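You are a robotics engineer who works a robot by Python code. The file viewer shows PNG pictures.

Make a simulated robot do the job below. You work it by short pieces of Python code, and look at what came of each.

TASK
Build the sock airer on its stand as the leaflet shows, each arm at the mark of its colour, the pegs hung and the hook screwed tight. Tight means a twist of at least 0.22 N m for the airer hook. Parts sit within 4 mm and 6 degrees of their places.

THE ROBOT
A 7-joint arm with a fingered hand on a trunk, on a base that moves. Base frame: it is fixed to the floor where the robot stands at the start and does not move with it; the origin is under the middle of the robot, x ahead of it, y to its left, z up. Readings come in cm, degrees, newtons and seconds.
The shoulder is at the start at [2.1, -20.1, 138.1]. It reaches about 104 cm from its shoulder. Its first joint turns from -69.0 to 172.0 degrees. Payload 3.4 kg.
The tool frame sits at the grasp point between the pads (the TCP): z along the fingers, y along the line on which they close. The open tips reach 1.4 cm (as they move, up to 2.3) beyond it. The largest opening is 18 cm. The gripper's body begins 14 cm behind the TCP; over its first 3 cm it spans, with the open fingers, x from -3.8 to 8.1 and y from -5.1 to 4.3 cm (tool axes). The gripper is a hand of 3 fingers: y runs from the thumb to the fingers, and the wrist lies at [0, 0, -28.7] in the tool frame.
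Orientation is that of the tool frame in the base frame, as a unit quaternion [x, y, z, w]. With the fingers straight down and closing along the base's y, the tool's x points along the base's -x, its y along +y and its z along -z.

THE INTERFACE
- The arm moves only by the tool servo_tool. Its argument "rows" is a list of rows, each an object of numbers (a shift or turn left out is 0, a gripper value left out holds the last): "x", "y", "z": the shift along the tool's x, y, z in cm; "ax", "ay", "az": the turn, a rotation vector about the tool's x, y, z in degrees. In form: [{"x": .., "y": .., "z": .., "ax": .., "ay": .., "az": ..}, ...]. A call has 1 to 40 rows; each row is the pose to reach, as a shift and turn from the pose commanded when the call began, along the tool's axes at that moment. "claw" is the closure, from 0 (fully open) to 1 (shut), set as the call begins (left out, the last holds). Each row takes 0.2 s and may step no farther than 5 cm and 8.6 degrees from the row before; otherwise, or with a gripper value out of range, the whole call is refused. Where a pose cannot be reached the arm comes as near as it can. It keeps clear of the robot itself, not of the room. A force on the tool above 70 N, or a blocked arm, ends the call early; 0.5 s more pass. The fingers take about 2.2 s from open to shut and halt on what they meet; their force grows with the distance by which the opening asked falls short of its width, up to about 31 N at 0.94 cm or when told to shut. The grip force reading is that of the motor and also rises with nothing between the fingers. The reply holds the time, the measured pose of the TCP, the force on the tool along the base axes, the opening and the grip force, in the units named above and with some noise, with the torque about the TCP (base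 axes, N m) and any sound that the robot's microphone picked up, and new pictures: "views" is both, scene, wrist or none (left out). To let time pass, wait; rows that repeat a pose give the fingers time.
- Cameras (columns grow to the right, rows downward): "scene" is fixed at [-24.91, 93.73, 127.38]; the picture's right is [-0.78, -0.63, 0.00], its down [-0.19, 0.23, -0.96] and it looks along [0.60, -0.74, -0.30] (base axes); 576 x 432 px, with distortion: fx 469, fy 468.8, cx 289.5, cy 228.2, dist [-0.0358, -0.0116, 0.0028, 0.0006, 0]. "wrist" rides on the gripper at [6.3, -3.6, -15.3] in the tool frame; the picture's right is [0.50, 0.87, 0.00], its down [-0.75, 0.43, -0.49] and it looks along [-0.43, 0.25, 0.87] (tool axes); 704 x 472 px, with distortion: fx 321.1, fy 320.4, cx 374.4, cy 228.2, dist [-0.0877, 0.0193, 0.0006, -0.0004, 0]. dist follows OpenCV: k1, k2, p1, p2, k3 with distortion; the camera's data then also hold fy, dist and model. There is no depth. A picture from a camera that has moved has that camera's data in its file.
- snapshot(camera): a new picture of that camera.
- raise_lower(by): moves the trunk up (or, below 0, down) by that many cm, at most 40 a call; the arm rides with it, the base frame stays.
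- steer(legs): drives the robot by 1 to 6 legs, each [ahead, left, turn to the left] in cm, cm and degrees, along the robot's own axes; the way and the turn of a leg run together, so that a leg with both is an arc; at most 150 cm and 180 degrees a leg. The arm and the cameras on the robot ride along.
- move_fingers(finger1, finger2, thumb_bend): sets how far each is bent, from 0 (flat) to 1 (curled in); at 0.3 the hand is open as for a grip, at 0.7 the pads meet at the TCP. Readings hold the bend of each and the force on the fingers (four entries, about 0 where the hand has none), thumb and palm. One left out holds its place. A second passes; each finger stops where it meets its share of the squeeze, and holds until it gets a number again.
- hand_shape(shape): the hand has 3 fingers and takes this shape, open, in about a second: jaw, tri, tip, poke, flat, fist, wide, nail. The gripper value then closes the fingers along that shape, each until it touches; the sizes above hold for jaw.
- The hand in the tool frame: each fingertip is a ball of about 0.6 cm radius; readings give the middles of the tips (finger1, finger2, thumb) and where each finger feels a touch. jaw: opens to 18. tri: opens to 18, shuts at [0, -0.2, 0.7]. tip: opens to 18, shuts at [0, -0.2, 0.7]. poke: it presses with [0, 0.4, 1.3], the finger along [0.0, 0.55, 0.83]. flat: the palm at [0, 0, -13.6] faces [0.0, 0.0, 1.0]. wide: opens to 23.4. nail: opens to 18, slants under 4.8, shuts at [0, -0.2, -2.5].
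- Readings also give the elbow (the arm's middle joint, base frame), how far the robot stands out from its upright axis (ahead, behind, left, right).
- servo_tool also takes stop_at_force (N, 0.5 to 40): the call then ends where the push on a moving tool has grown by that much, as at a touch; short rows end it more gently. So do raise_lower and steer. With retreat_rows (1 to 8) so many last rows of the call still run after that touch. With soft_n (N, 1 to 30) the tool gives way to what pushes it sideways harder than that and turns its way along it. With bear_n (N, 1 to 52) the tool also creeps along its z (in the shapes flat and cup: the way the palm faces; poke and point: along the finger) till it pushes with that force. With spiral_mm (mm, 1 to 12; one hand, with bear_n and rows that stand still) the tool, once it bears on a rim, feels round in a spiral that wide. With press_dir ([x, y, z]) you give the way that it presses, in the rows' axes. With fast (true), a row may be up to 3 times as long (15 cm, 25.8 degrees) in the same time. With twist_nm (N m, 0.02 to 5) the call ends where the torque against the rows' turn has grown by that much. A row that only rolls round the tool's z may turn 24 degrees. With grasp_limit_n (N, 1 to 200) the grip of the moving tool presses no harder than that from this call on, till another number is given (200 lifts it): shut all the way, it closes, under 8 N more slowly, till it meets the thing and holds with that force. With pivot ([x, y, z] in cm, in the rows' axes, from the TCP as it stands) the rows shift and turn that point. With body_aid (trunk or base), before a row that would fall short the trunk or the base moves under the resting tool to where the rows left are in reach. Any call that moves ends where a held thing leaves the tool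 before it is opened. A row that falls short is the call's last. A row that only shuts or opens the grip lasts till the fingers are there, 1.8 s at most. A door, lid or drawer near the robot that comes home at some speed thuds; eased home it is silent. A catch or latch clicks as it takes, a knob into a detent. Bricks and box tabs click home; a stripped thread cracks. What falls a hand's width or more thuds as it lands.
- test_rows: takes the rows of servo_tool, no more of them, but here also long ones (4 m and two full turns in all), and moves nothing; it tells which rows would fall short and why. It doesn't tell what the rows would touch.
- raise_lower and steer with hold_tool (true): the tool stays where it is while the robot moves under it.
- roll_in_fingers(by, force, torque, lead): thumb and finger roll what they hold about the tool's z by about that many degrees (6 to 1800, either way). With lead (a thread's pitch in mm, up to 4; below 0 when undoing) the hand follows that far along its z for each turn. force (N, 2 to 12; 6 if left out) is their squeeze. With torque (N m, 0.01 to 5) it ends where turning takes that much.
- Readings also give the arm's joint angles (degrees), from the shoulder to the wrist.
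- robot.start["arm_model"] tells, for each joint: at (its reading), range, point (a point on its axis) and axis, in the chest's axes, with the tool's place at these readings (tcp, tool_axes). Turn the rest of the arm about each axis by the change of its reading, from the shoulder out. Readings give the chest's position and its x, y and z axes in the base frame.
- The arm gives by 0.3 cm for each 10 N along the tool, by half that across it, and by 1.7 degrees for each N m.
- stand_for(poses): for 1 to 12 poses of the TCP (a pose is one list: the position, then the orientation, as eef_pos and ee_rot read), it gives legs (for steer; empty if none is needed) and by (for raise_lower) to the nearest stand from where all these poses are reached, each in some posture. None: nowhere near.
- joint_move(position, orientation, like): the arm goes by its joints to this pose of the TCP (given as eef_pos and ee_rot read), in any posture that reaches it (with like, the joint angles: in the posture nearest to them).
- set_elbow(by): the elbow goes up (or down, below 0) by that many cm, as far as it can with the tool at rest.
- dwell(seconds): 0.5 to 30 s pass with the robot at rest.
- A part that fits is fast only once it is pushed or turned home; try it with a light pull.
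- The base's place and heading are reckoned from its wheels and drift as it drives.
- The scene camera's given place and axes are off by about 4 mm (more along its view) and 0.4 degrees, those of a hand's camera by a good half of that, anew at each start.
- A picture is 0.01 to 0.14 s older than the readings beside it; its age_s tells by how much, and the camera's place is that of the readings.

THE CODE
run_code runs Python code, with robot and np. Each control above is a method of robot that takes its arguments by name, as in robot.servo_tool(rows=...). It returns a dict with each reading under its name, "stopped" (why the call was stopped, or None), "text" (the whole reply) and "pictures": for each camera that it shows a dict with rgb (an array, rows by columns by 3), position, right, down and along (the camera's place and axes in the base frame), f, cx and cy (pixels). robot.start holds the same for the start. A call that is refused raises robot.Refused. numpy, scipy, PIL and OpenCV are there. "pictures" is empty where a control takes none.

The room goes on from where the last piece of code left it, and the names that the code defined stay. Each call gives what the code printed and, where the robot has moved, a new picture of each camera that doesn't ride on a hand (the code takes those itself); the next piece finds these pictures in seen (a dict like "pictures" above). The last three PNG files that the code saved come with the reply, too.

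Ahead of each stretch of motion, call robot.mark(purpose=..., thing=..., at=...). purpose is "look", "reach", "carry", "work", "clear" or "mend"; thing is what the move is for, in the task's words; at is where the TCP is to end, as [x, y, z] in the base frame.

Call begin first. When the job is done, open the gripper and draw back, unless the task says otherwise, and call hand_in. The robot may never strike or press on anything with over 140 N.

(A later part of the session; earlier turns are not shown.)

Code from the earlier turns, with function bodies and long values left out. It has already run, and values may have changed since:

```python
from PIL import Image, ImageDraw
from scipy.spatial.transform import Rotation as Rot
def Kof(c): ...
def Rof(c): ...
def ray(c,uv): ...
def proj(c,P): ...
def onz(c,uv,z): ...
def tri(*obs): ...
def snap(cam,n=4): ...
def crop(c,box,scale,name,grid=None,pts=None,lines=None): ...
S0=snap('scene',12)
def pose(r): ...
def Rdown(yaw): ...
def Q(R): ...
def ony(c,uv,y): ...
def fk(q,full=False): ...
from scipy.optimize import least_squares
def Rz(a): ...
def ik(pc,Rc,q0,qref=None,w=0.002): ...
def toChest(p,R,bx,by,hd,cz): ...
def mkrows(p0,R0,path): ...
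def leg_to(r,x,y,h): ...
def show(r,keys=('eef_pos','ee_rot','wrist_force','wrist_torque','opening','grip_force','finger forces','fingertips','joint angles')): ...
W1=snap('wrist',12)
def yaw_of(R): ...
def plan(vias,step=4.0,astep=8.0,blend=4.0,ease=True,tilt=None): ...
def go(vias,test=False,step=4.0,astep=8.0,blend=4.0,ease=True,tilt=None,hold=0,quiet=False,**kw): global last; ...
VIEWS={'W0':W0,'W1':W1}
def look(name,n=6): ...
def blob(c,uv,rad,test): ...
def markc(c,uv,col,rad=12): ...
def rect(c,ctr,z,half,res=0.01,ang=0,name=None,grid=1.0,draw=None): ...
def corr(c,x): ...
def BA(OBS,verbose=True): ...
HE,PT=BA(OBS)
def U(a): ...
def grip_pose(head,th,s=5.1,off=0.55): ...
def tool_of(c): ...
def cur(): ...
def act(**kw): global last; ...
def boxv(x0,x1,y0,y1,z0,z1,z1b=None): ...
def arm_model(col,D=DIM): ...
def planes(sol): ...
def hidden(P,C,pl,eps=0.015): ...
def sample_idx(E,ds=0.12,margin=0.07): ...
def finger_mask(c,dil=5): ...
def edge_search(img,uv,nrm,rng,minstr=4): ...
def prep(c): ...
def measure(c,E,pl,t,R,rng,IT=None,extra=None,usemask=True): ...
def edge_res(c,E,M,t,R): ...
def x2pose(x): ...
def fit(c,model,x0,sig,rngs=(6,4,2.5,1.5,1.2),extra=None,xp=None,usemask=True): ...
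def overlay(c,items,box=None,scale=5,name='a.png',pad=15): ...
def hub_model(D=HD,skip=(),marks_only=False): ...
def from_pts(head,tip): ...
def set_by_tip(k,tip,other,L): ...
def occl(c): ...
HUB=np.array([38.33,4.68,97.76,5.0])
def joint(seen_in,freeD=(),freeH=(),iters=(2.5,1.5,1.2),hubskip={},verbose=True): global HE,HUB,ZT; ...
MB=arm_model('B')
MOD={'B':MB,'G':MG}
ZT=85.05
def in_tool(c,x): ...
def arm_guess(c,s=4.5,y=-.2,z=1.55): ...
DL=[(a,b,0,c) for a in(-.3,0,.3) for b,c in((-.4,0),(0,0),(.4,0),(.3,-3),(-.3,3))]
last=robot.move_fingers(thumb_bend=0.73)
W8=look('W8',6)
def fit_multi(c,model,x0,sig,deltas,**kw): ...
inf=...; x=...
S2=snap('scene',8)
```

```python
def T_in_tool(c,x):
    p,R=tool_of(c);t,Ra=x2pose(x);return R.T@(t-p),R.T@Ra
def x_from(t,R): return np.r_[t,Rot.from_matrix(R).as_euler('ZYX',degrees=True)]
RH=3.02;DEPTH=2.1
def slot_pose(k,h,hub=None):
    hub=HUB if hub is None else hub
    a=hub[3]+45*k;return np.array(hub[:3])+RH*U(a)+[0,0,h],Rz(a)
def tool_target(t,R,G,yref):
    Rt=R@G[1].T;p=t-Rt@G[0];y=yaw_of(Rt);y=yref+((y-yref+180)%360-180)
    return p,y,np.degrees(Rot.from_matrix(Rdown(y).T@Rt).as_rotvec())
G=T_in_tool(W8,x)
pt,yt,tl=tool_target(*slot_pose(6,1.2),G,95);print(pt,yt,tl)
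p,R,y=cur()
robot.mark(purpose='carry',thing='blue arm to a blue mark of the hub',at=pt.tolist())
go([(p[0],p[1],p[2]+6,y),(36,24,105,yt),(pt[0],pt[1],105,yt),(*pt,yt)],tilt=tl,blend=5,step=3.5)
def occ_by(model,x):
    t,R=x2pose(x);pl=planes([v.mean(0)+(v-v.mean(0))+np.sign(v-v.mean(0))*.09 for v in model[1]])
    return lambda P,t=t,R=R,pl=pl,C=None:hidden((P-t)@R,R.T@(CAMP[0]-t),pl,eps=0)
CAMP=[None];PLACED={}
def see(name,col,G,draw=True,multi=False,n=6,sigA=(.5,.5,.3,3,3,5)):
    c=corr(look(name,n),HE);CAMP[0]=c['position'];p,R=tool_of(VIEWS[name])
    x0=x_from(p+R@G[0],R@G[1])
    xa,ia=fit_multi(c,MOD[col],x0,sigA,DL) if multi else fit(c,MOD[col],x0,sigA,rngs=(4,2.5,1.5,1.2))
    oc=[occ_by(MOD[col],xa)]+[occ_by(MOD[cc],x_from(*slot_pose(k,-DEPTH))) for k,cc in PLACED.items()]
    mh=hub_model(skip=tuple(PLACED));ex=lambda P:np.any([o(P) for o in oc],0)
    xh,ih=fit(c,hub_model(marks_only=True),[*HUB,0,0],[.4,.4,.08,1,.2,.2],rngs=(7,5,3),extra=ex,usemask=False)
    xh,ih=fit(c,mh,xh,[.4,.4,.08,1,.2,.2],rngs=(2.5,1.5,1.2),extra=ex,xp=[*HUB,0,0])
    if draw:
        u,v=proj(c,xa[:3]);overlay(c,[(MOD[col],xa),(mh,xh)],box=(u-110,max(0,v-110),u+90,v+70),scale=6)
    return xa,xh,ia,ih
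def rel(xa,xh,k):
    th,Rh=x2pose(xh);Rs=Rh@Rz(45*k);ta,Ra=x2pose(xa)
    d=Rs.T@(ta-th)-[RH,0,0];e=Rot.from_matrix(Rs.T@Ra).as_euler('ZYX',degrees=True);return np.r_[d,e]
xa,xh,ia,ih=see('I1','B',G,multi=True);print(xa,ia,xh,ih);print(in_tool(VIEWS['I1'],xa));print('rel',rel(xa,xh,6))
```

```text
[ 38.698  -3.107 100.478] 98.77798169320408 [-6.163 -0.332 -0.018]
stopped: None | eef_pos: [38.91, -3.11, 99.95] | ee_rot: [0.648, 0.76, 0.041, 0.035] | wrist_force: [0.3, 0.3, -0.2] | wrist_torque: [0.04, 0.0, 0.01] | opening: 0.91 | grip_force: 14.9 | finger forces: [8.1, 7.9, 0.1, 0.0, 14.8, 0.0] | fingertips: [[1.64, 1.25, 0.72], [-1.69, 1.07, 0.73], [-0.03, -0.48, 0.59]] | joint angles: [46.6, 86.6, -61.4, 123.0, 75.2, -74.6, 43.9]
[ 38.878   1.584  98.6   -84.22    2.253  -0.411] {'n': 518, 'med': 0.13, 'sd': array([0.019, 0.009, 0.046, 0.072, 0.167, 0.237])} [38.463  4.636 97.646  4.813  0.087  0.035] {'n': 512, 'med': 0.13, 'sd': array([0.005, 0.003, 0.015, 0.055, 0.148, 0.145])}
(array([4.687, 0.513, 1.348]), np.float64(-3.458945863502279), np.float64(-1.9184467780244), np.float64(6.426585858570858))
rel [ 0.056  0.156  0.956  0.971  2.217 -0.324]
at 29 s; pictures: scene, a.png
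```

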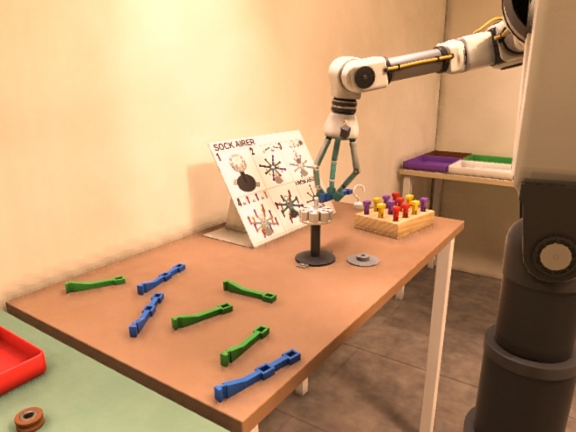

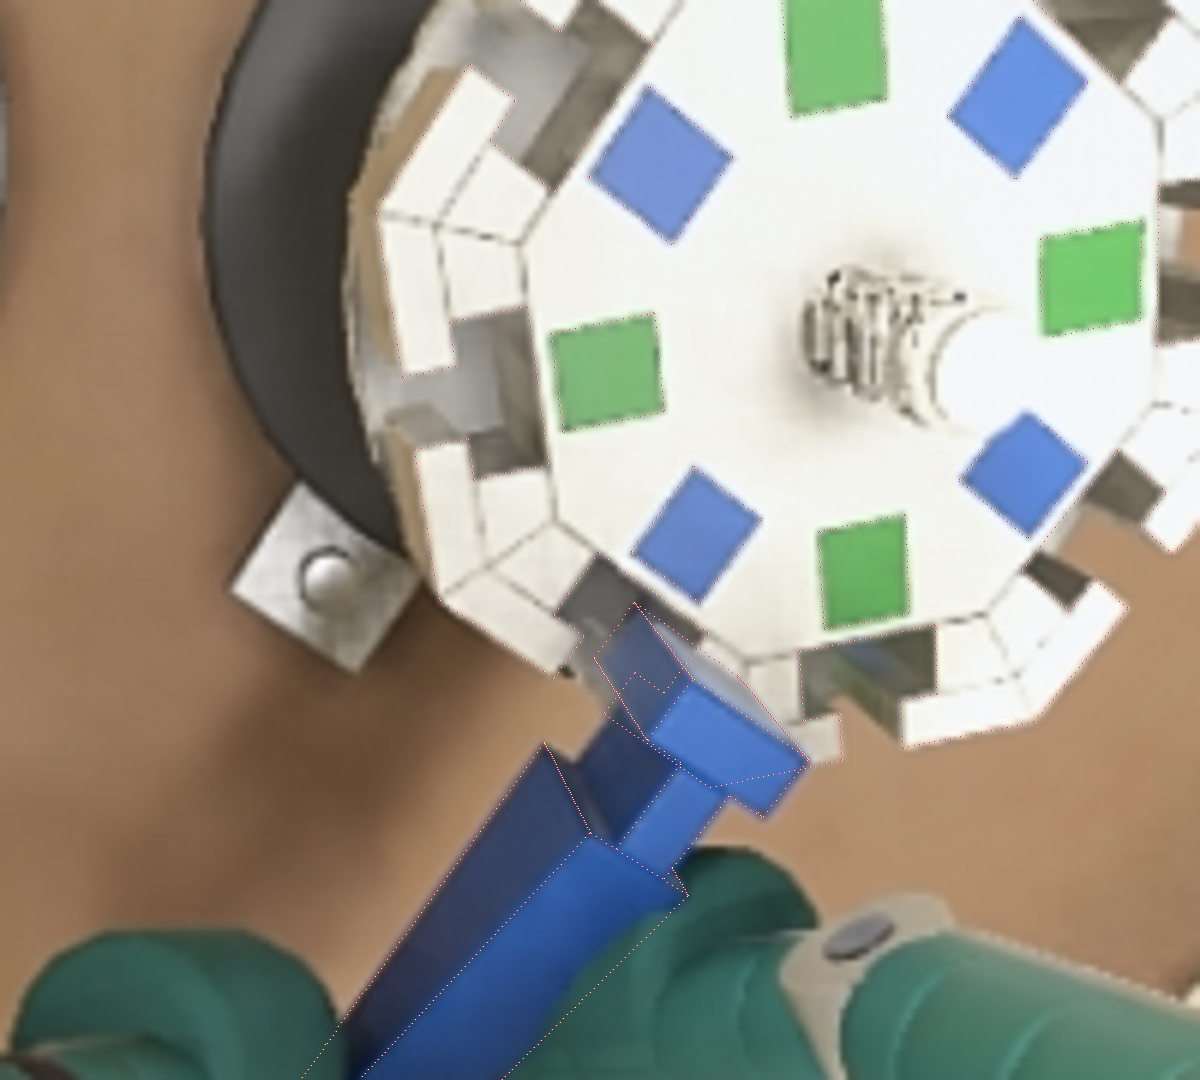

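```python
def rows_to(name,xa,xh,k,hs,off=(0,0),ang=(0,0,0),n=1):
    """rows that bring the held arm to slot k at heights hs"""
    p,R=tool_of(VIEWS[name]);Gi=T_in_tool(VIEWS[name],xa);th,Rh=x2pose(xh);Rs=Rh@Rz(45*k);path=[]
    Rw=Rs@Rot.from_euler('ZYX',ang,degrees=True).as_matrix()
    for h in hs:
        t=th+Rs@[RH+off[0],off[1],h];Rt=Rw@Gi[1].T;path.append((t-Rt@Gi[0],Rt))
    return mkrows(p,R,path)
rows=rows_to('I1',xa,xh,6,[.6,.3,.3]);print(rows[-1])
act(rows=rows);G=T_in_tool(VIEWS['I1'],xa)
xa,xh,ia,ih=see('I2','B',G);print(xh,ia['n'],ia['med'],ih['n'],ih['med']);print(in_tool(VIEWS['I2'],xa));print('rel',rel(xa,xh,6))
```

```text
{'x': 0.13326684465212904, 'y': -0.2843369866331958, 'z': 0.448783822057131, 'ax': -0.17845914119353395, 'ay': -2.3248616974046943, 'az': 0.7337004314489983}
stopped: None | eef_pos: [38.69, -3.0, 99.47] | ee_rot: [0.655, 0.754, 0.029, 0.051] | wrist_force: [-0.1, -0.4, -0.3] | wrist_torque: [0.01, 0.02, -0.01] | opening: 0.91 | grip_force: 15.0 | finger forces: [8.0, 7.9, 0.1, 0.1, 14.8, 0.1] | fingertips: [[1.64, 1.25, 0.72], [-1.69, 1.07, 0.73], [-0.03, -0.48, 0.59]] | joint angles: [46.1, 85.7, -61.9, 124.2, 71.8, -76.2, 47.5]
[38.415  4.583 97.726  4.814  0.051 -0.007] 511 0.14 508 0.15
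(array([4.699, 0.496, 1.291]), np.float64(-3.3737625933213145), np.float64(-2.1425862571600565), np.float64(6.410815338263724))
rel [-0.04   0.028  0.375 -0.059  0.164  0.052]
at 29 s; pictures: scene, a.png
```

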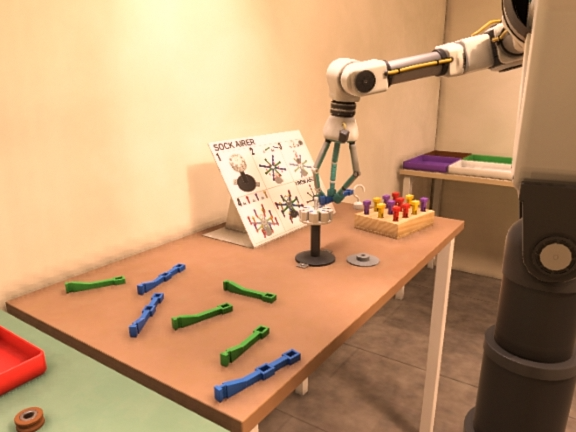

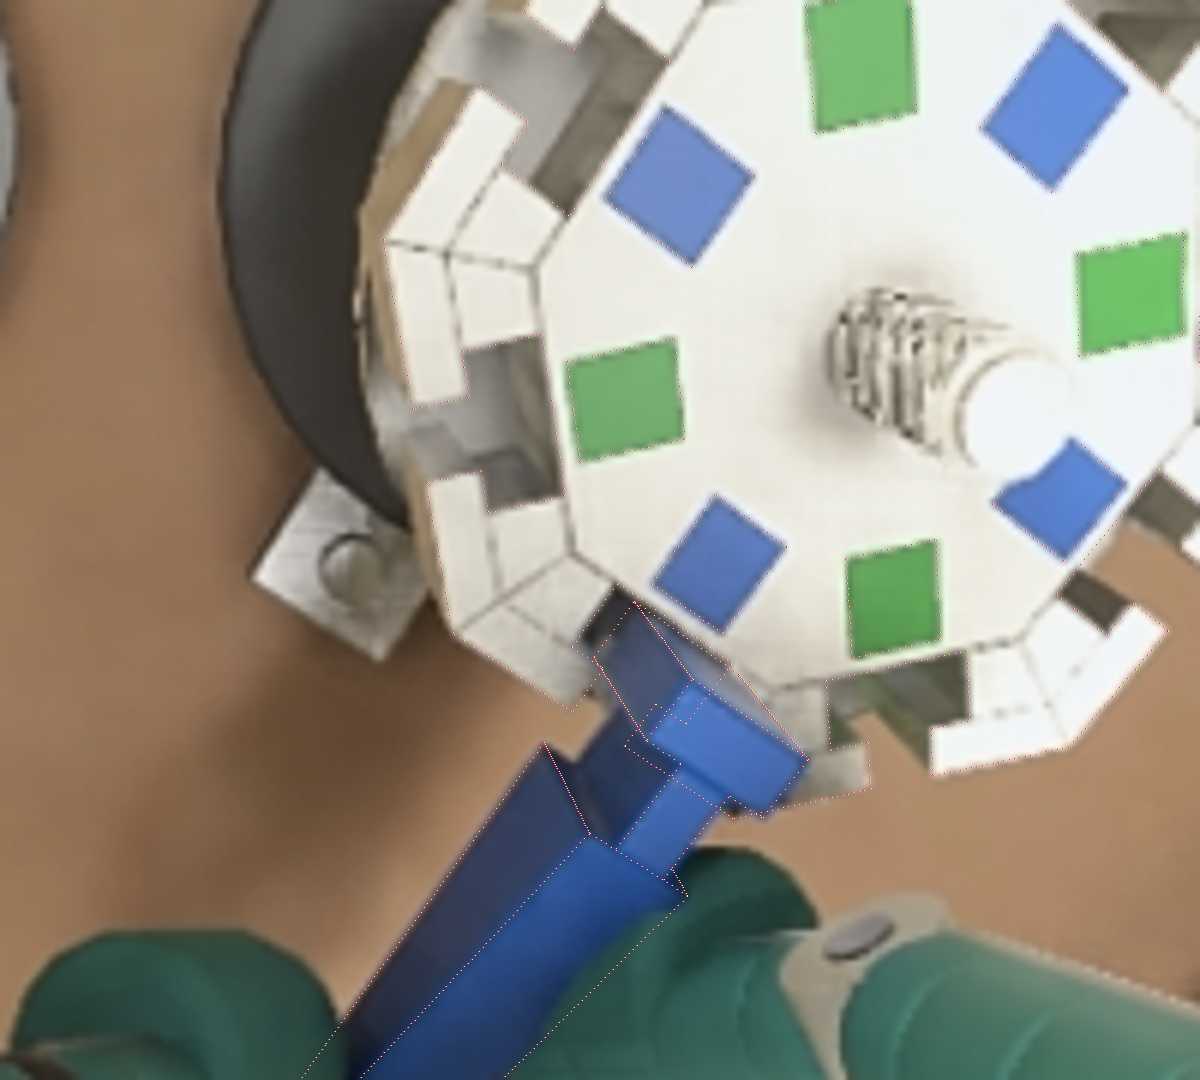

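```python
robot.mark(purpose='work',thing='blue arm: slide its root down the slot',at=[38.7,-3.0,97.0])
rows=rows_to('I2',xa,xh,6,[.3,.2,.1,0,-.1,-.25,-.4,-.6])
act(rows=rows,stop_at_force=2.5);G=T_in_tool(VIEWS['I2'],xa)
xa,xh,ia,ih=see('I3','B',G);print(xh,ia['n'],ia['med'],ih['n'],ih['med']);print(in_tool(VIEWS['I3'],xa));print('rel',rel(xa,xh,6))
```

```text
stopped: None | eef_pos: [38.49, -3.06, 98.52] | ee_rot: [0.655, 0.754, 0.029, 0.051] | wrist_force: [1.0, -0.2, 0.0] | wrist_torque: [0.0, -0.02, -0.02] | opening: 0.91 | grip_force: 16.0 | finger forces: [8.5, 8.0, 0.1, 0.0, 14.7, 0.0] | fingertips: [[1.64, 1.25, 0.72], [-1.69, 1.07, 0.73], [-0.03, -0.48, 0.59]] | joint angles: [45.2, 85.6, -62.6, 123.9, 70.7, -74.9, 47.7]
[38.353  4.47  97.714  4.728  0.05   0.026] 510 0.14 501 0.16
(array([4.704, 0.53 , 1.276]), np.float64(-3.7406629504415942), np.float64(-2.196468912758364), np.float64(6.407547964354937))
rel [-0.004 -0.046 -0.552 -0.412  0.202  0.074]
at 31 s; pictures: scene, a.png
```

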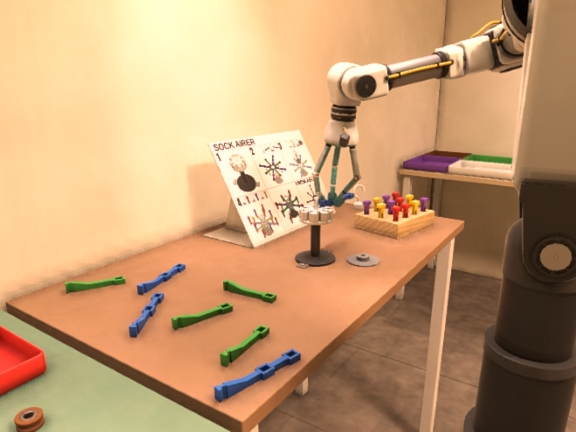

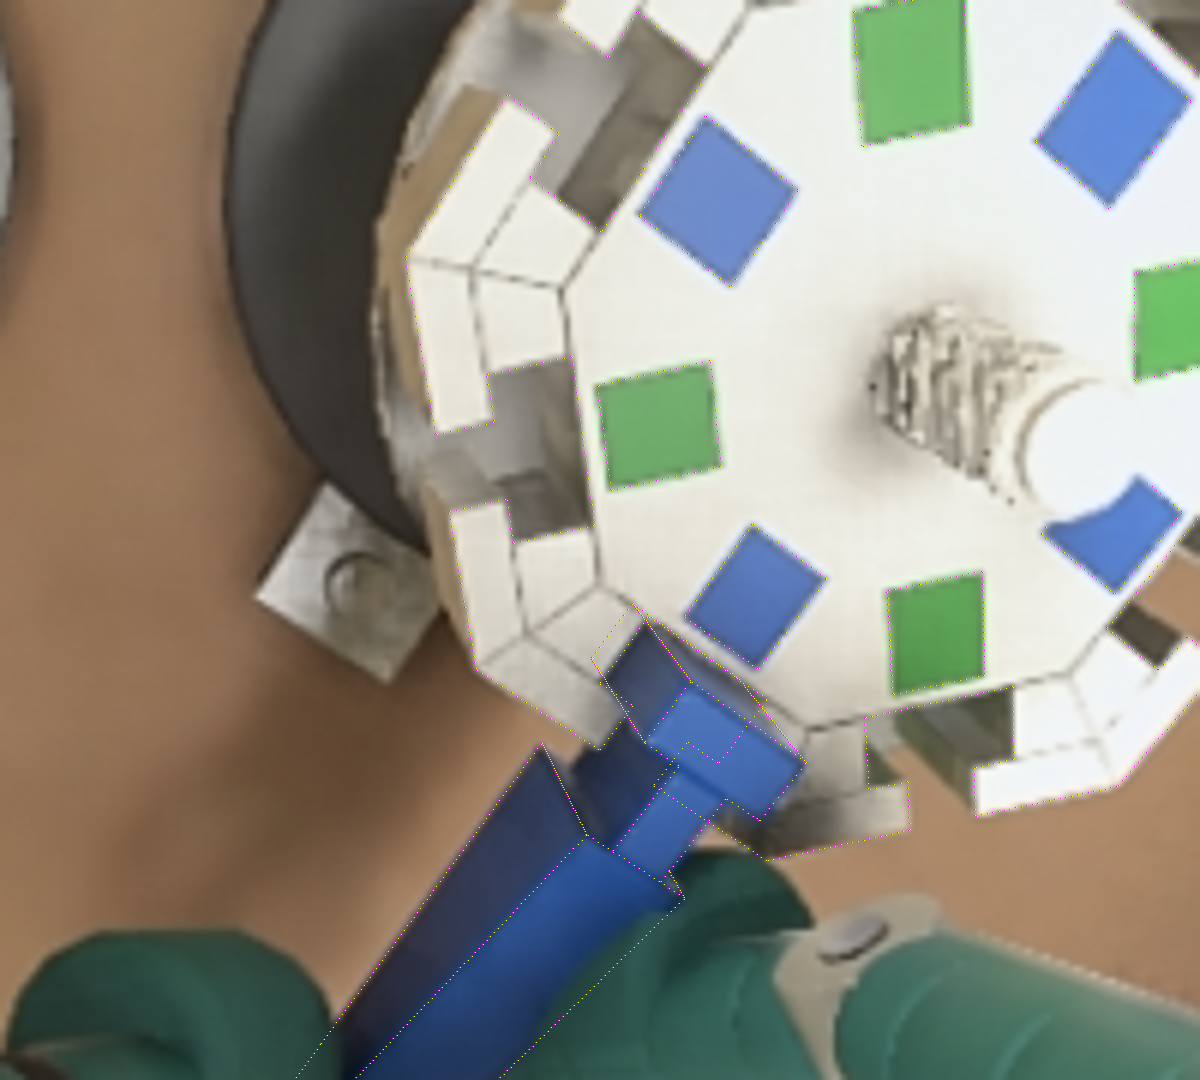

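```python
rows=rows_to('I3',xa,xh,6,[-.8,-1.1,-1.4,-1.65,-1.85,-2.0,-2.1,-2.2,-2.3,-2.4])
act(rows=rows,stop_at_force=2.5);G=T_in_tool(VIEWS['I3'],xa)
xa,xh,ia,ih=see('I4','B',G);print(xh,ia['n'],ia['med'],ih['n'],ih['med']);print(in_tool(VIEWS['I4'],xa));print('rel',rel(xa,xh,6))
print(last['text'])
```

```text
stopped: None | eef_pos: [38.73, -3.08, 96.85] | ee_rot: [0.651, 0.757, 0.029, 0.054] | wrist_force: [-0.4, 1.4, 1.4] | wrist_torque: [0.04, 0.01, 0.02] | opening: 0.92 | grip_force: 15.7 | finger forces: [8.1, 8.0, 0.1, 0.0, 15.5, 0.1] | fingertips: [[1.64, 1.25, 0.72], [-1.69, 1.07, 0.73], [-0.03, -0.48, 0.59]] | joint angles: [43.8, 84.6, -63.5, 122.8, 68.7, -73.3, 47.5]
[38.363  4.624 97.693  4.808  0.078  0.046] 491 0.13 523 0.16
(array([4.674, 0.5  , 1.273]), np.float64(-3.230475567470266), np.float64(-3.298303480393573), np.float64(6.921498243373504))
rel [ 0.037  0.07  -2.254  0.713  1.042 -0.265]
clock: 33.6
eef_pos: [38.73, -3.08, 96.85]
ee_rot: [0.651, 0.757, 0.029, 0.054]
wrist_force: [-0.4, 1.4, 1.4]
wrist_torque: [0.04, 0.01, 0.02]
opening: 0.92
grip_force: 15.7
shape: fingers
bend: [0.64, 0.64, 0.72]
finger forces: [8.1, 8.0, 0.1, 0.0, 15.5, 0.1]
fingertips: [[1.64, 1.25, 0.72], [-1.69, 1.07, 0.73], [-0.03, -0.48, 0.59]]
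touch: [[1.68, 0.93, 0.76], [-1.76, 0.79, 0.69], [-0.02, -0.21, 0.59]]
joint angles: [43.8, 84.6, -63.5, 122.8, 68.7, -73.3, 47.5]
elbow: [6.97, -23.84, 134.49]
joints allow a turn about the tool's z of: [120.0, -220.0]
trunk travel left (down, up): [-48.6, 5.6]
robot x, y, heading: [-15.52, 30.17, 15.3]
stands out: [47.9, 26.5, 26.4, 66.3]
chest position: [-15.1, 29.65, 138.11]
chest axes: [[0.9651, 0.2617, -0.0031], [-0.2617, 0.9651, 0.0057], [0.0045, -0.0047, 1.0]]
at 34 s; pictures: scene, a.png
```

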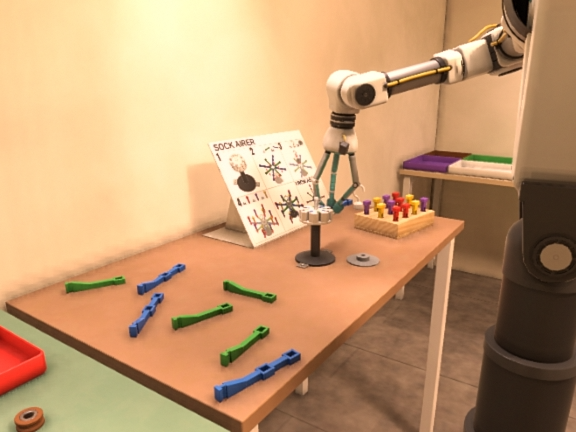

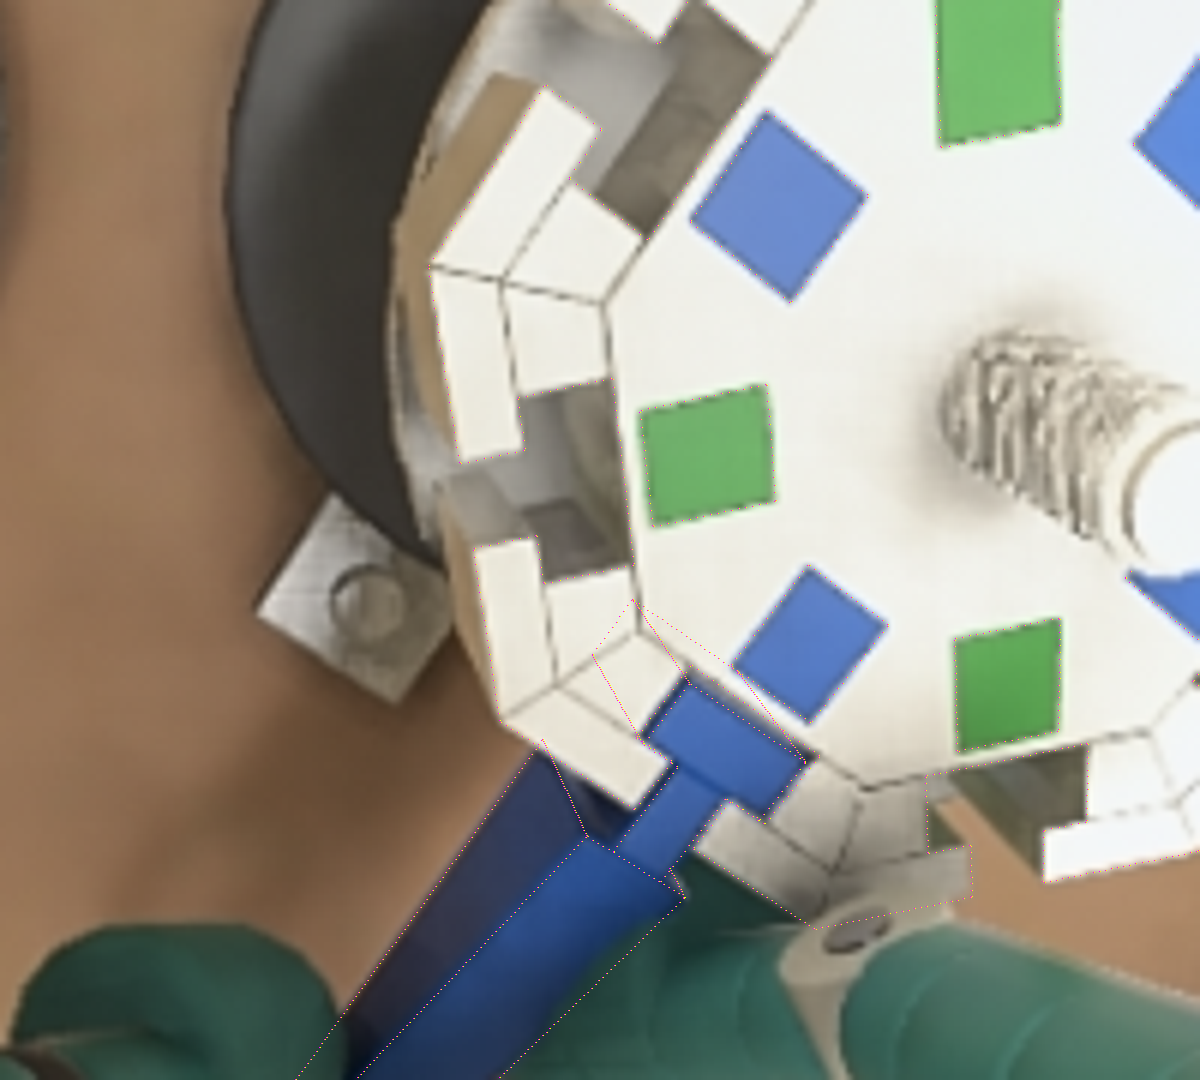

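```python
DEPTH=2.2
def release_rows(dy=.7,ups=(.6,1.6,3.0,4.6,5.5)):
    p,R,y=cur();side=U(y-90)
    path=[(p,R),(p+side*dy*.5,R),(p+side*dy,R)]+[(p+side*dy+[0,0,u],R) for u in ups]
    return mkrows(p,R,path),path[-1][0]
rows,pe=release_rows()
robot.mark(purpose='clear',thing='blue arm in its slot',at=pe.tolist())
act(rows=rows,claw=0.83,stop_at_force=6)
PLACED[6]='B'
def check(name,ks=None,draw=True):
    c=corr(look(name,6),HE);CAMP[0]=c['position']
    oc=[occ_by(MOD[cc],x_from(*slot_pose(k,-DEPTH))) for k,cc in PLACED.items()];ex=lambda P:np.any([o(P) for o in oc],0);mh=hub_model(skip=tuple(PLACED))
    xh,ih=fit(c,hub_model(marks_only=True),[*HUB,0,0],[.4,.4,.08,1,.2,.2],rngs=(7,5,3),extra=ex,usemask=False)
    xh,ih=fit(c,mh,xh,[.4,.4,.08,1,.2,.2],rngs=(2.5,1.5,1.2),extra=ex,xp=[*HUB,0,0]);items=[(mh,xh)];print('hub',xh,ih['n'],ih['med'])
    for k in (ks or PLACED):
        x0=x_from(*slot_pose(k,-DEPTH,xh));x0[4]=1.5
        xa,ia=fit_multi(c,MOD[PLACED[k]],x0,[.05,.05,.3,3,3,2],[(0,0,0,d) for d in(-3,0,3)]);items.append((MOD[PLACED[k]],xa));print(k,'rel',rel(xa,xh,k),ia['n'],ia['med'])
    if draw: overlay(c,items,scale=3.5)
check('C1')
```

```text
stopped: None | eef_pos: [39.15, -3.19, 102.27] | ee_rot: [0.652, 0.756, 0.027, 0.053] | wrist_force: [-0.6, -0.1, 0.6] | wrist_torque: [0.01, 0.04, 0.04] | opening: 3.24 | grip_force: 0.1 | finger forces: [0.1, 0.1, 0.0, 0.1, 0.1, 0.0] | fingertips: [[1.93, 1.11, 0.67], [-1.84, 1.15, 0.72], [-0.04, -2.18, 0.64]] | joint angles: [47.7, 86.0, -59.0, 124.5, 74.4, -79.7, 46.1]
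hub [38.217  4.54  97.887  4.785  0.052  0.063] 488 0.14
6 rel [ 0.002  0.058 -2.226 -0.145  2.375 -0.172] 520 0.12
at 38 s; pictures: scene, a.png
```

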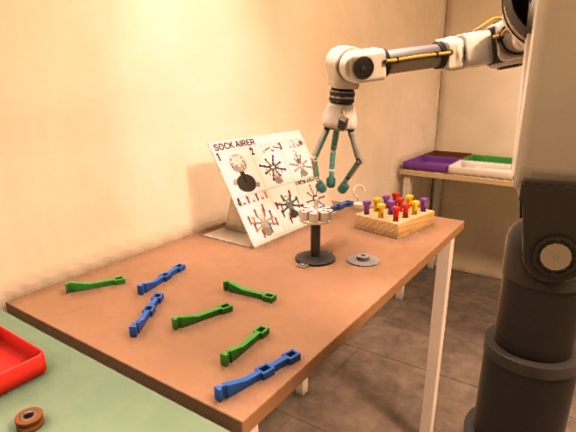

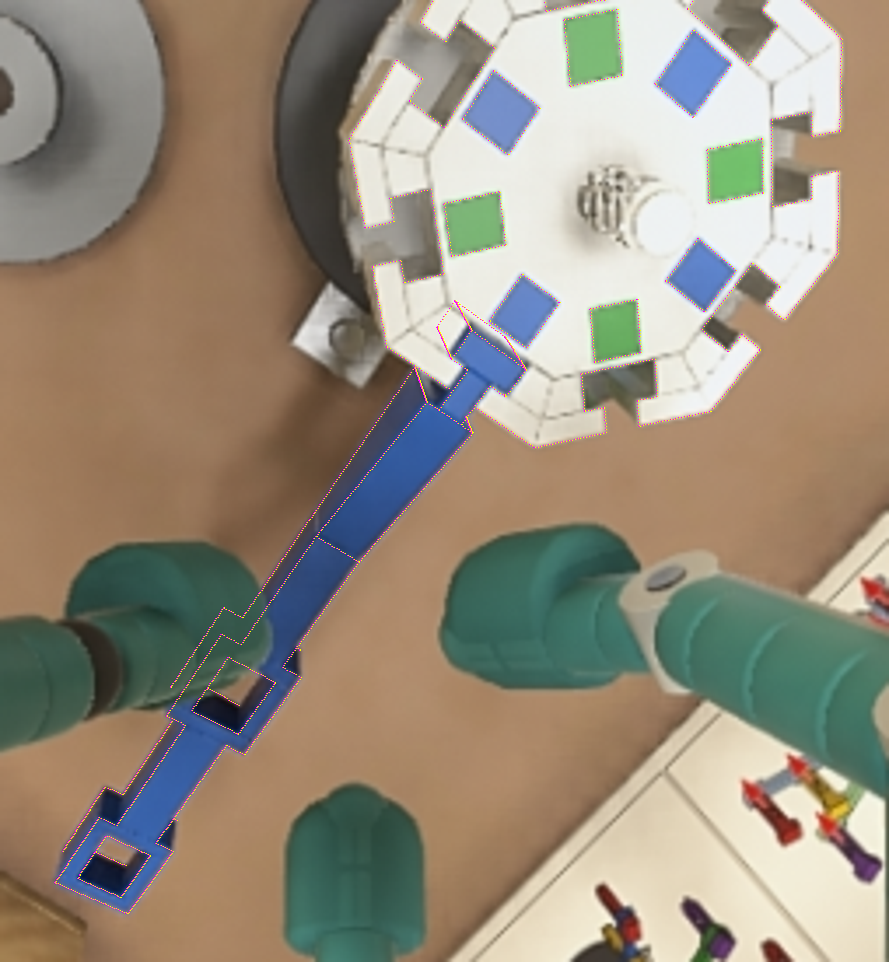

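```python
def circ(r,z,n=32):
    a=np.linspace(0,2*np.pi,n+1);P=np.c_[r*np.cos(a),r*np.sin(a),np.full(n+1,z)]*[1.002,1.002,1];return [(P[i],P[i+1]) for i in range(n)]
def cyl(r,z0,z1,n=32): return np.array([[r*np.cos(a),r*np.sin(a),z] for a in np.linspace(0,2*np.pi,n,endpoint=False) for z in(z0,z1)])
C1=corr(W1,HE)
Image.fromarray(VIEWS['C1']['rgb']).resize((1408,944),Image.BICUBIC).save('a.png')
cc=corr(VIEWS['C1'],HE);P=onz(C1,(440.3,127.7),86.3);print(P);u,v=proj(cc,P)
crop(cc,(u-60,max(0,v-60),u+60,v+60),8,'b.png',grid=10)
for z in(85.3,86.3): print(z,[onz(C1,uv,z) for uv in[(411.8,127),(466.5,122),(440,97.3),(437,152.8),(429.5,127.5),(451.5,127),(436.3,127.7),(444.5,127.7)]])
```

```text
[28.668 -1.516 86.3  ]
85.3 [array([31.581, -4.2  , 85.3  ]), array([25.401,  0.801, 85.3  ]), array([25.99 , -4.518, 85.3  ]), array([31.429,  1.334, 85.3  ]), array([29.786, -2.344, 85.3  ]), array([27.431, -0.158, 85.3  ]), array([29.093, -1.629, 85.3  ]), array([28.232, -0.793, 85.3  ])]
86.3 [array([31.514, -4.432, 86.3  ]), array([25.465,  0.464, 86.3  ]), array([26.042, -4.743, 86.3  ]), array([31.366,  0.986, 86.3  ]), array([29.757, -2.615, 86.3  ]), array([27.452, -0.475, 86.3  ]), array([29.079, -1.915, 86.3  ]), array([28.236, -1.097, 86.3  ])]
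at 38 s; pictures: a.png, b.png
```

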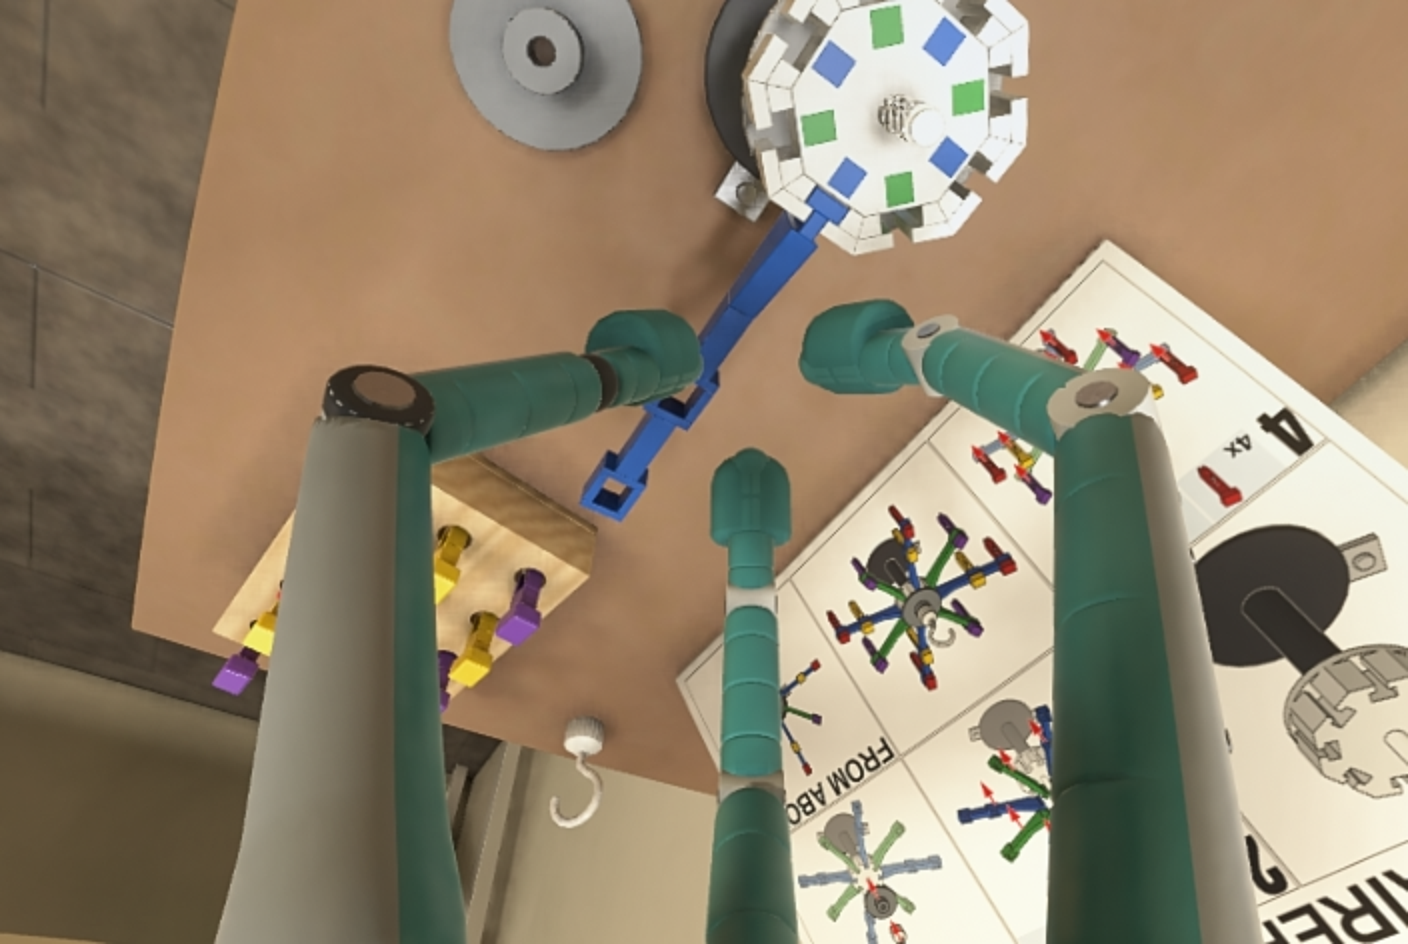

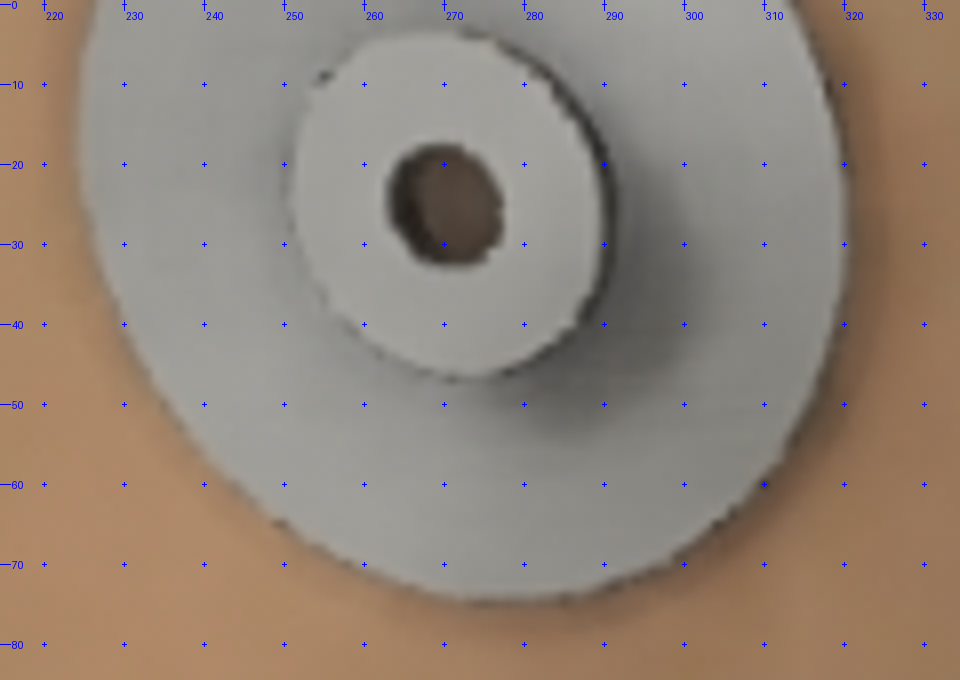

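```python
CD=dict(R=4.0,t=.3,rb=1.6,hb=1.35,rh=.58)
def cap_model(D=CD):
    d=type('d',(),D)
    E=circ(d.R,d.t,48)+circ(d.rb,d.hb)+circ(d.rb,d.t)+circ(d.rh,d.hb,16)
    return np.array(E),[cyl(d.R,0,d.t),cyl(d.rb*.995,d.t,d.hb)]
MC=cap_model()
cs=[prep(corr(VIEWS[n],HE)) for n in('W1','C1')]
xs=[fit(c,MC,[28.67,-1.55,ZT,0,0,0],[.5,.5,.05,.01,.1,.1])[0] for c in cs];print(xs)
keys=list(CD)
def f(z):
    D=dict(zip(keys,z[:5]));E=cap_model(D)[0]
    return np.r_[np.concatenate([edge_res(c,E,M,np.r_[z[5+2*i:7+2*i],ZT],np.eye(3)) for i,(c,M) in enumerate(zip(cs,Ms))]),(z[1]-.3)*20]
Ms=[measure(c,MC[0],planes(MC[1]),*x2pose(x),1.5) for c,x in zip(cs,xs)]
r=least_squares(f,np.r_[[CD[k] for k in keys],xs[0][:2],xs[1][:2]],loss='soft_l1',f_scale=.3);print(dict(zip(keys,r.x.round(3))),r.x[5:])
overlay(cs[1],[(MC,xs[1])],scale=7)
crop(S0,(340,245,385,272),25,'b.png',grid=5)
```

```text
[array([28.647, -1.492, 84.944,  0.   ,  0.001, -0.052]), array([28.317, -1.73 , 84.965,  0.   , -0.013,  0.026])]
{'R': np.float64(3.957), 't': np.float64(0.314), 'rb': np.float64(1.562), 'hb': np.float64(1.312), 'rh': np.float64(0.578)} [28.653 -1.527 28.35  -1.734]
at 38 s; pictures: a.png, b.png
```

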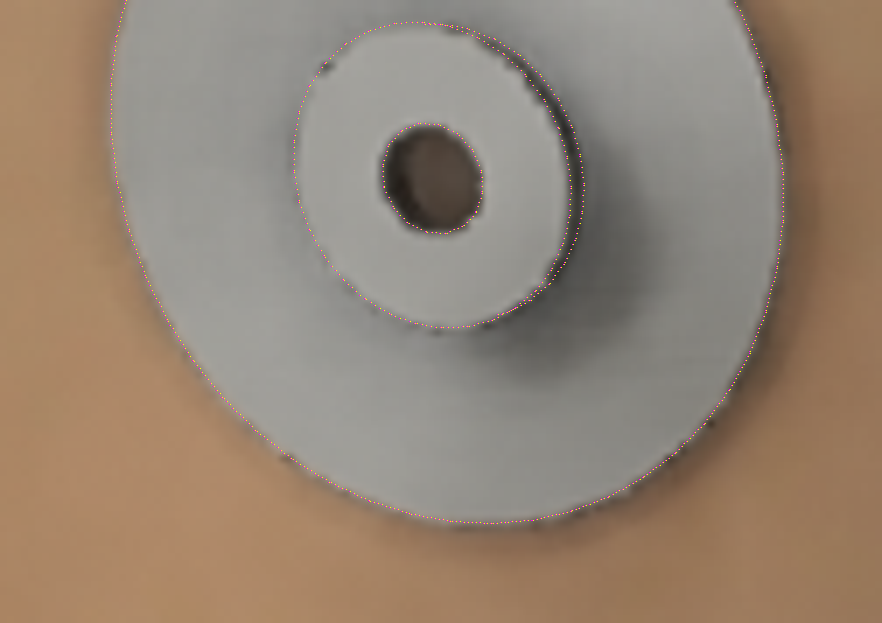

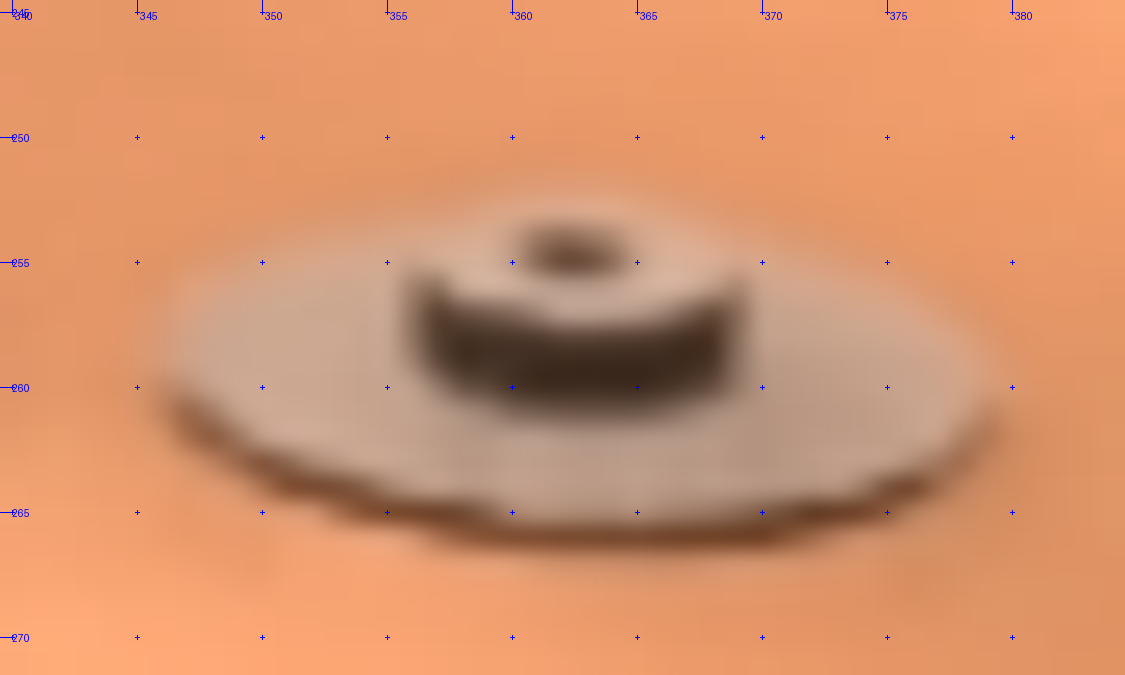

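```python
CD.update(R=3.96,t=.3,rb=1.56,hb=1.31,rh=.58);MC=cap_model()
robot.mark(purpose='reach',thing='cap (to set it aside before arms cover it)',at=[28.5,-1.65,86.9])
go([(28.5,-1.65,102.5,95),(28.5,-1.65,90,95)],blend=5,step=3,claw=0.72)
c=corr(look('K1'),HE);xc,inf=fit(c,MC,[28.5,-1.65,ZT,0,0,0],[.5,.5,.1,.01,.2,.2]);print(xc,inf,cur()[0])
overlay(c,[(MC,xc)],scale=5)
```

```text
stopped: None | eef_pos: [28.82, -1.51, 89.62] | ee_rot: [0.675, 0.738, 0.0, 0.0] | wrist_force: [0.0, -0.2, 0.0] | wrist_torque: [0.01, -0.02, -0.01] | opening: 5.12 | grip_force: 0.1 | finger forces: [0.0, 0.0, 0.0, 0.1, 0.1, 0.0] | fingertips: [[2.64, 1.49, 0.69], [-2.73, 1.53, 0.65], [-0.01, -3.16, 0.69]] | joint angles: [34.4, 87.0, -69.1, 129.1, 64.1, -65.7, 57.4]
[28.556 -1.59  85.077  0.     0.056  0.014] {'n': 254, 'med': 0.3, 'sd': array([0.008, 0.008, 0.026, 0.01 , 0.172, 0.172])} [28.864 -1.462 89.631]
at 40 s; pictures: scene, a.png
```

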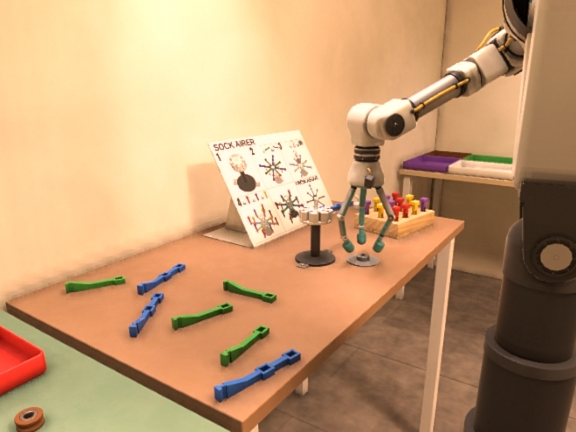

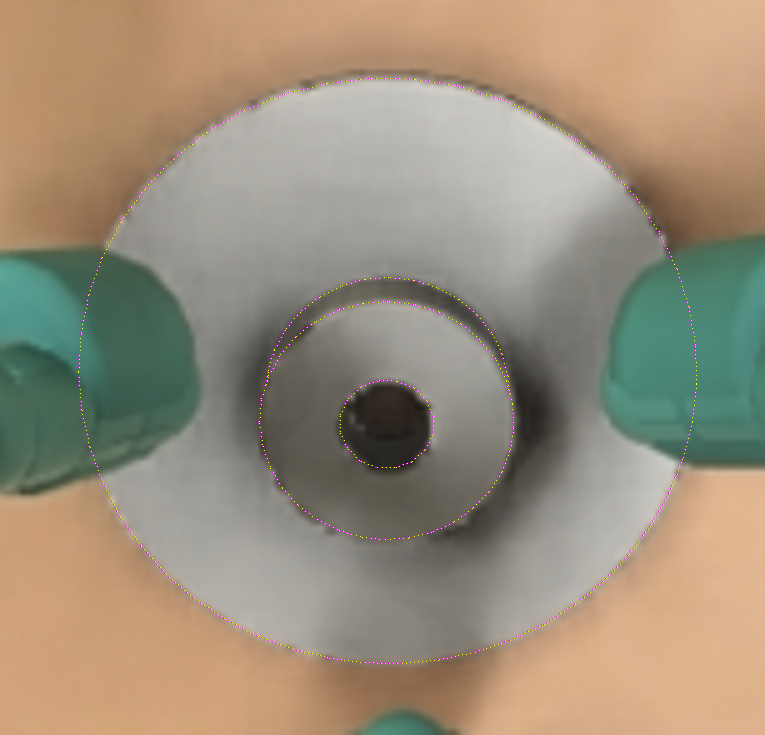

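```python
go([(xc[0],xc[1],88.2,95),(xc[0],xc[1],86.92,95)],step=.5,blend=.6,stop_at_force=2.5)
act(rows=[{}],claw=1.0,grasp_limit_n=14);print(last.get('touch'),last['bend'])
c=corr(look('K2'),HE);xc2,inf=fit(c,MC,xc,[.5,.5,.2,.01,2,2]);print(xc2,inf,T_in_tool(VIEWS['K2'],xc2)[0])
overlay(c,[(MC,xc2)],scale=5)
```

```text
stopped: None | eef_pos: [28.44, -1.66, 86.92] | ee_rot: [0.675, 0.738, 0.0, 0.001] | wrist_force: [0.8, 0.7, 0.8] | wrist_torque: [-0.02, 0.01, 0.02] | opening: 5.12 | grip_force: 0.0 | finger forces: [0.0, 0.0, 0.0, 0.0, 0.0, 0.0] | fingertips: [[2.64, 1.49, 0.69], [-2.73, 1.53, 0.65], [-0.01, -3.16, 0.69]] | joint angles: [32.2, 85.2, -70.6, 127.0, 60.8, -63.3, 58.2]
stopped: None | eef_pos: [28.45, -1.67, 86.92] | ee_rot: [0.675, 0.738, 0.0, 0.001] | wrist_force: [-0.3, -0.3, 0.1] | wrist_torque: [0.01, -0.03, -0.02] | opening: 2.99 | grip_force: 14.0 | finger forces: [12.3, 12.2, 0.0, 0.0, 12.8, 0.0] | fingertips: [[1.59, 1.07, 0.68], [-1.72, 0.96, 0.75], [-0.01, -1.91, 0.56]] | joint angles: [32.2, 85.3, -70.6, 127.0, 60.8, -63.3, 58.2]
[[1.32, 0.87, 0.68], [-1.38, 0.84, 0.66], [-0.06, -1.43, 0.64]] [0.65, 0.64, 0.63]
[28.396 -1.703 85.149  0.     1.123  0.225] {'n': 193, 'med': 0.24, 'sd': array([0.009, 0.012, 0.029, 0.01 , 0.298, 0.306])} [-0.129 -0.031  1.779]
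at 44 s; pictures: scene, a.png
```

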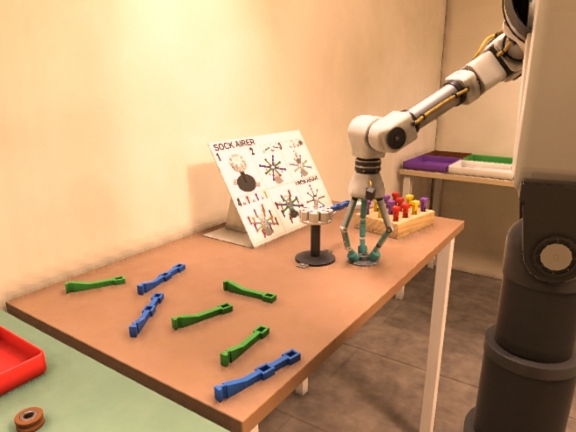

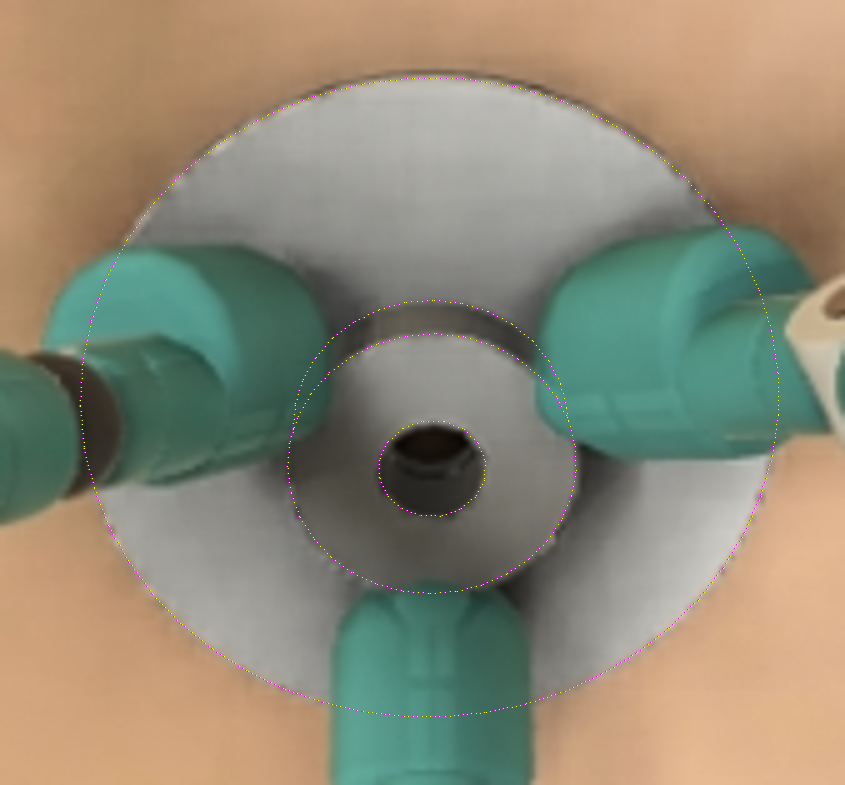

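```python
p,R,y=cur()
robot.mark(purpose='carry',thing='cap, aside from under the arms',at=[24,22.5,86.85])
go([(27.5,-1,90.5,95),(24,22.5,90.5,90),(24,22.5,87.8,90)],blend=3,step=3)
go([(24,22.5,86.4,90)],step=.2,ease=False,stop_at_force=2)
c=corr(look('K3'),HE);xc3,inf=fit(c,MC,[24,22.5,ZT,0,0,0],[.5,.5,.2,.01,2,2]);print(xc3,inf,T_in_tool(VIEWS['K3'],xc3)[0])
```

```text
stopped: None | eef_pos: [23.97, 22.68, 88.06] | ee_rot: [0.707, 0.707, 0.0, -0.004] | wrist_force: [1.1, 0.1, 0.0] | wrist_torque: [-0.02, 0.02, 0.0] | opening: 2.99 | grip_force: 13.7 | finger forces: [12.7, 12.4, 0.1, 0.1, 12.3, 0.1] | fingertips: [[1.59, 1.07, 0.68], [-1.72, 0.96, 0.75], [-0.01, -1.91, 0.56]] | joint angles: [42.4, 54.9, -78.1, 134.1, 51.7, -88.3, 92.0]
stopped: stopped in row 9: the force on the tool changed by as much as was asked; the commanded pose now lies on the row's line, as far along as the tool got | eef_pos: [24.0, 22.55, 86.92] | ee_rot: [0.707, 0.707, 0.0, -0.003] | wrist_force: [0.0, -0.4, 0.5] | wrist_torque: [-0.01, -0.03, -0.03] | opening: 3.02 | grip_force: 14.7 | finger forces: [13.1, 12.8, 0.0, 0.1, 11.9, 0.0] | fingertips: [[1.5, 1.0, 0.62], [-1.77, 1.02, 0.65], [-0.01, -1.91, 0.56]] | joint angles: [41.4, 54.7, -78.6, 132.8, 50.4, -87.1, 91.4]
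[24.061 22.274 85.138 -0.     0.586  0.635] {'n': 189, 'med': 0.3, 'sd': array([0.009, 0.013, 0.032, 0.01 , 0.317, 0.368])} [-0.113 -0.04   1.721]
at 49 s; pictures: scene
```

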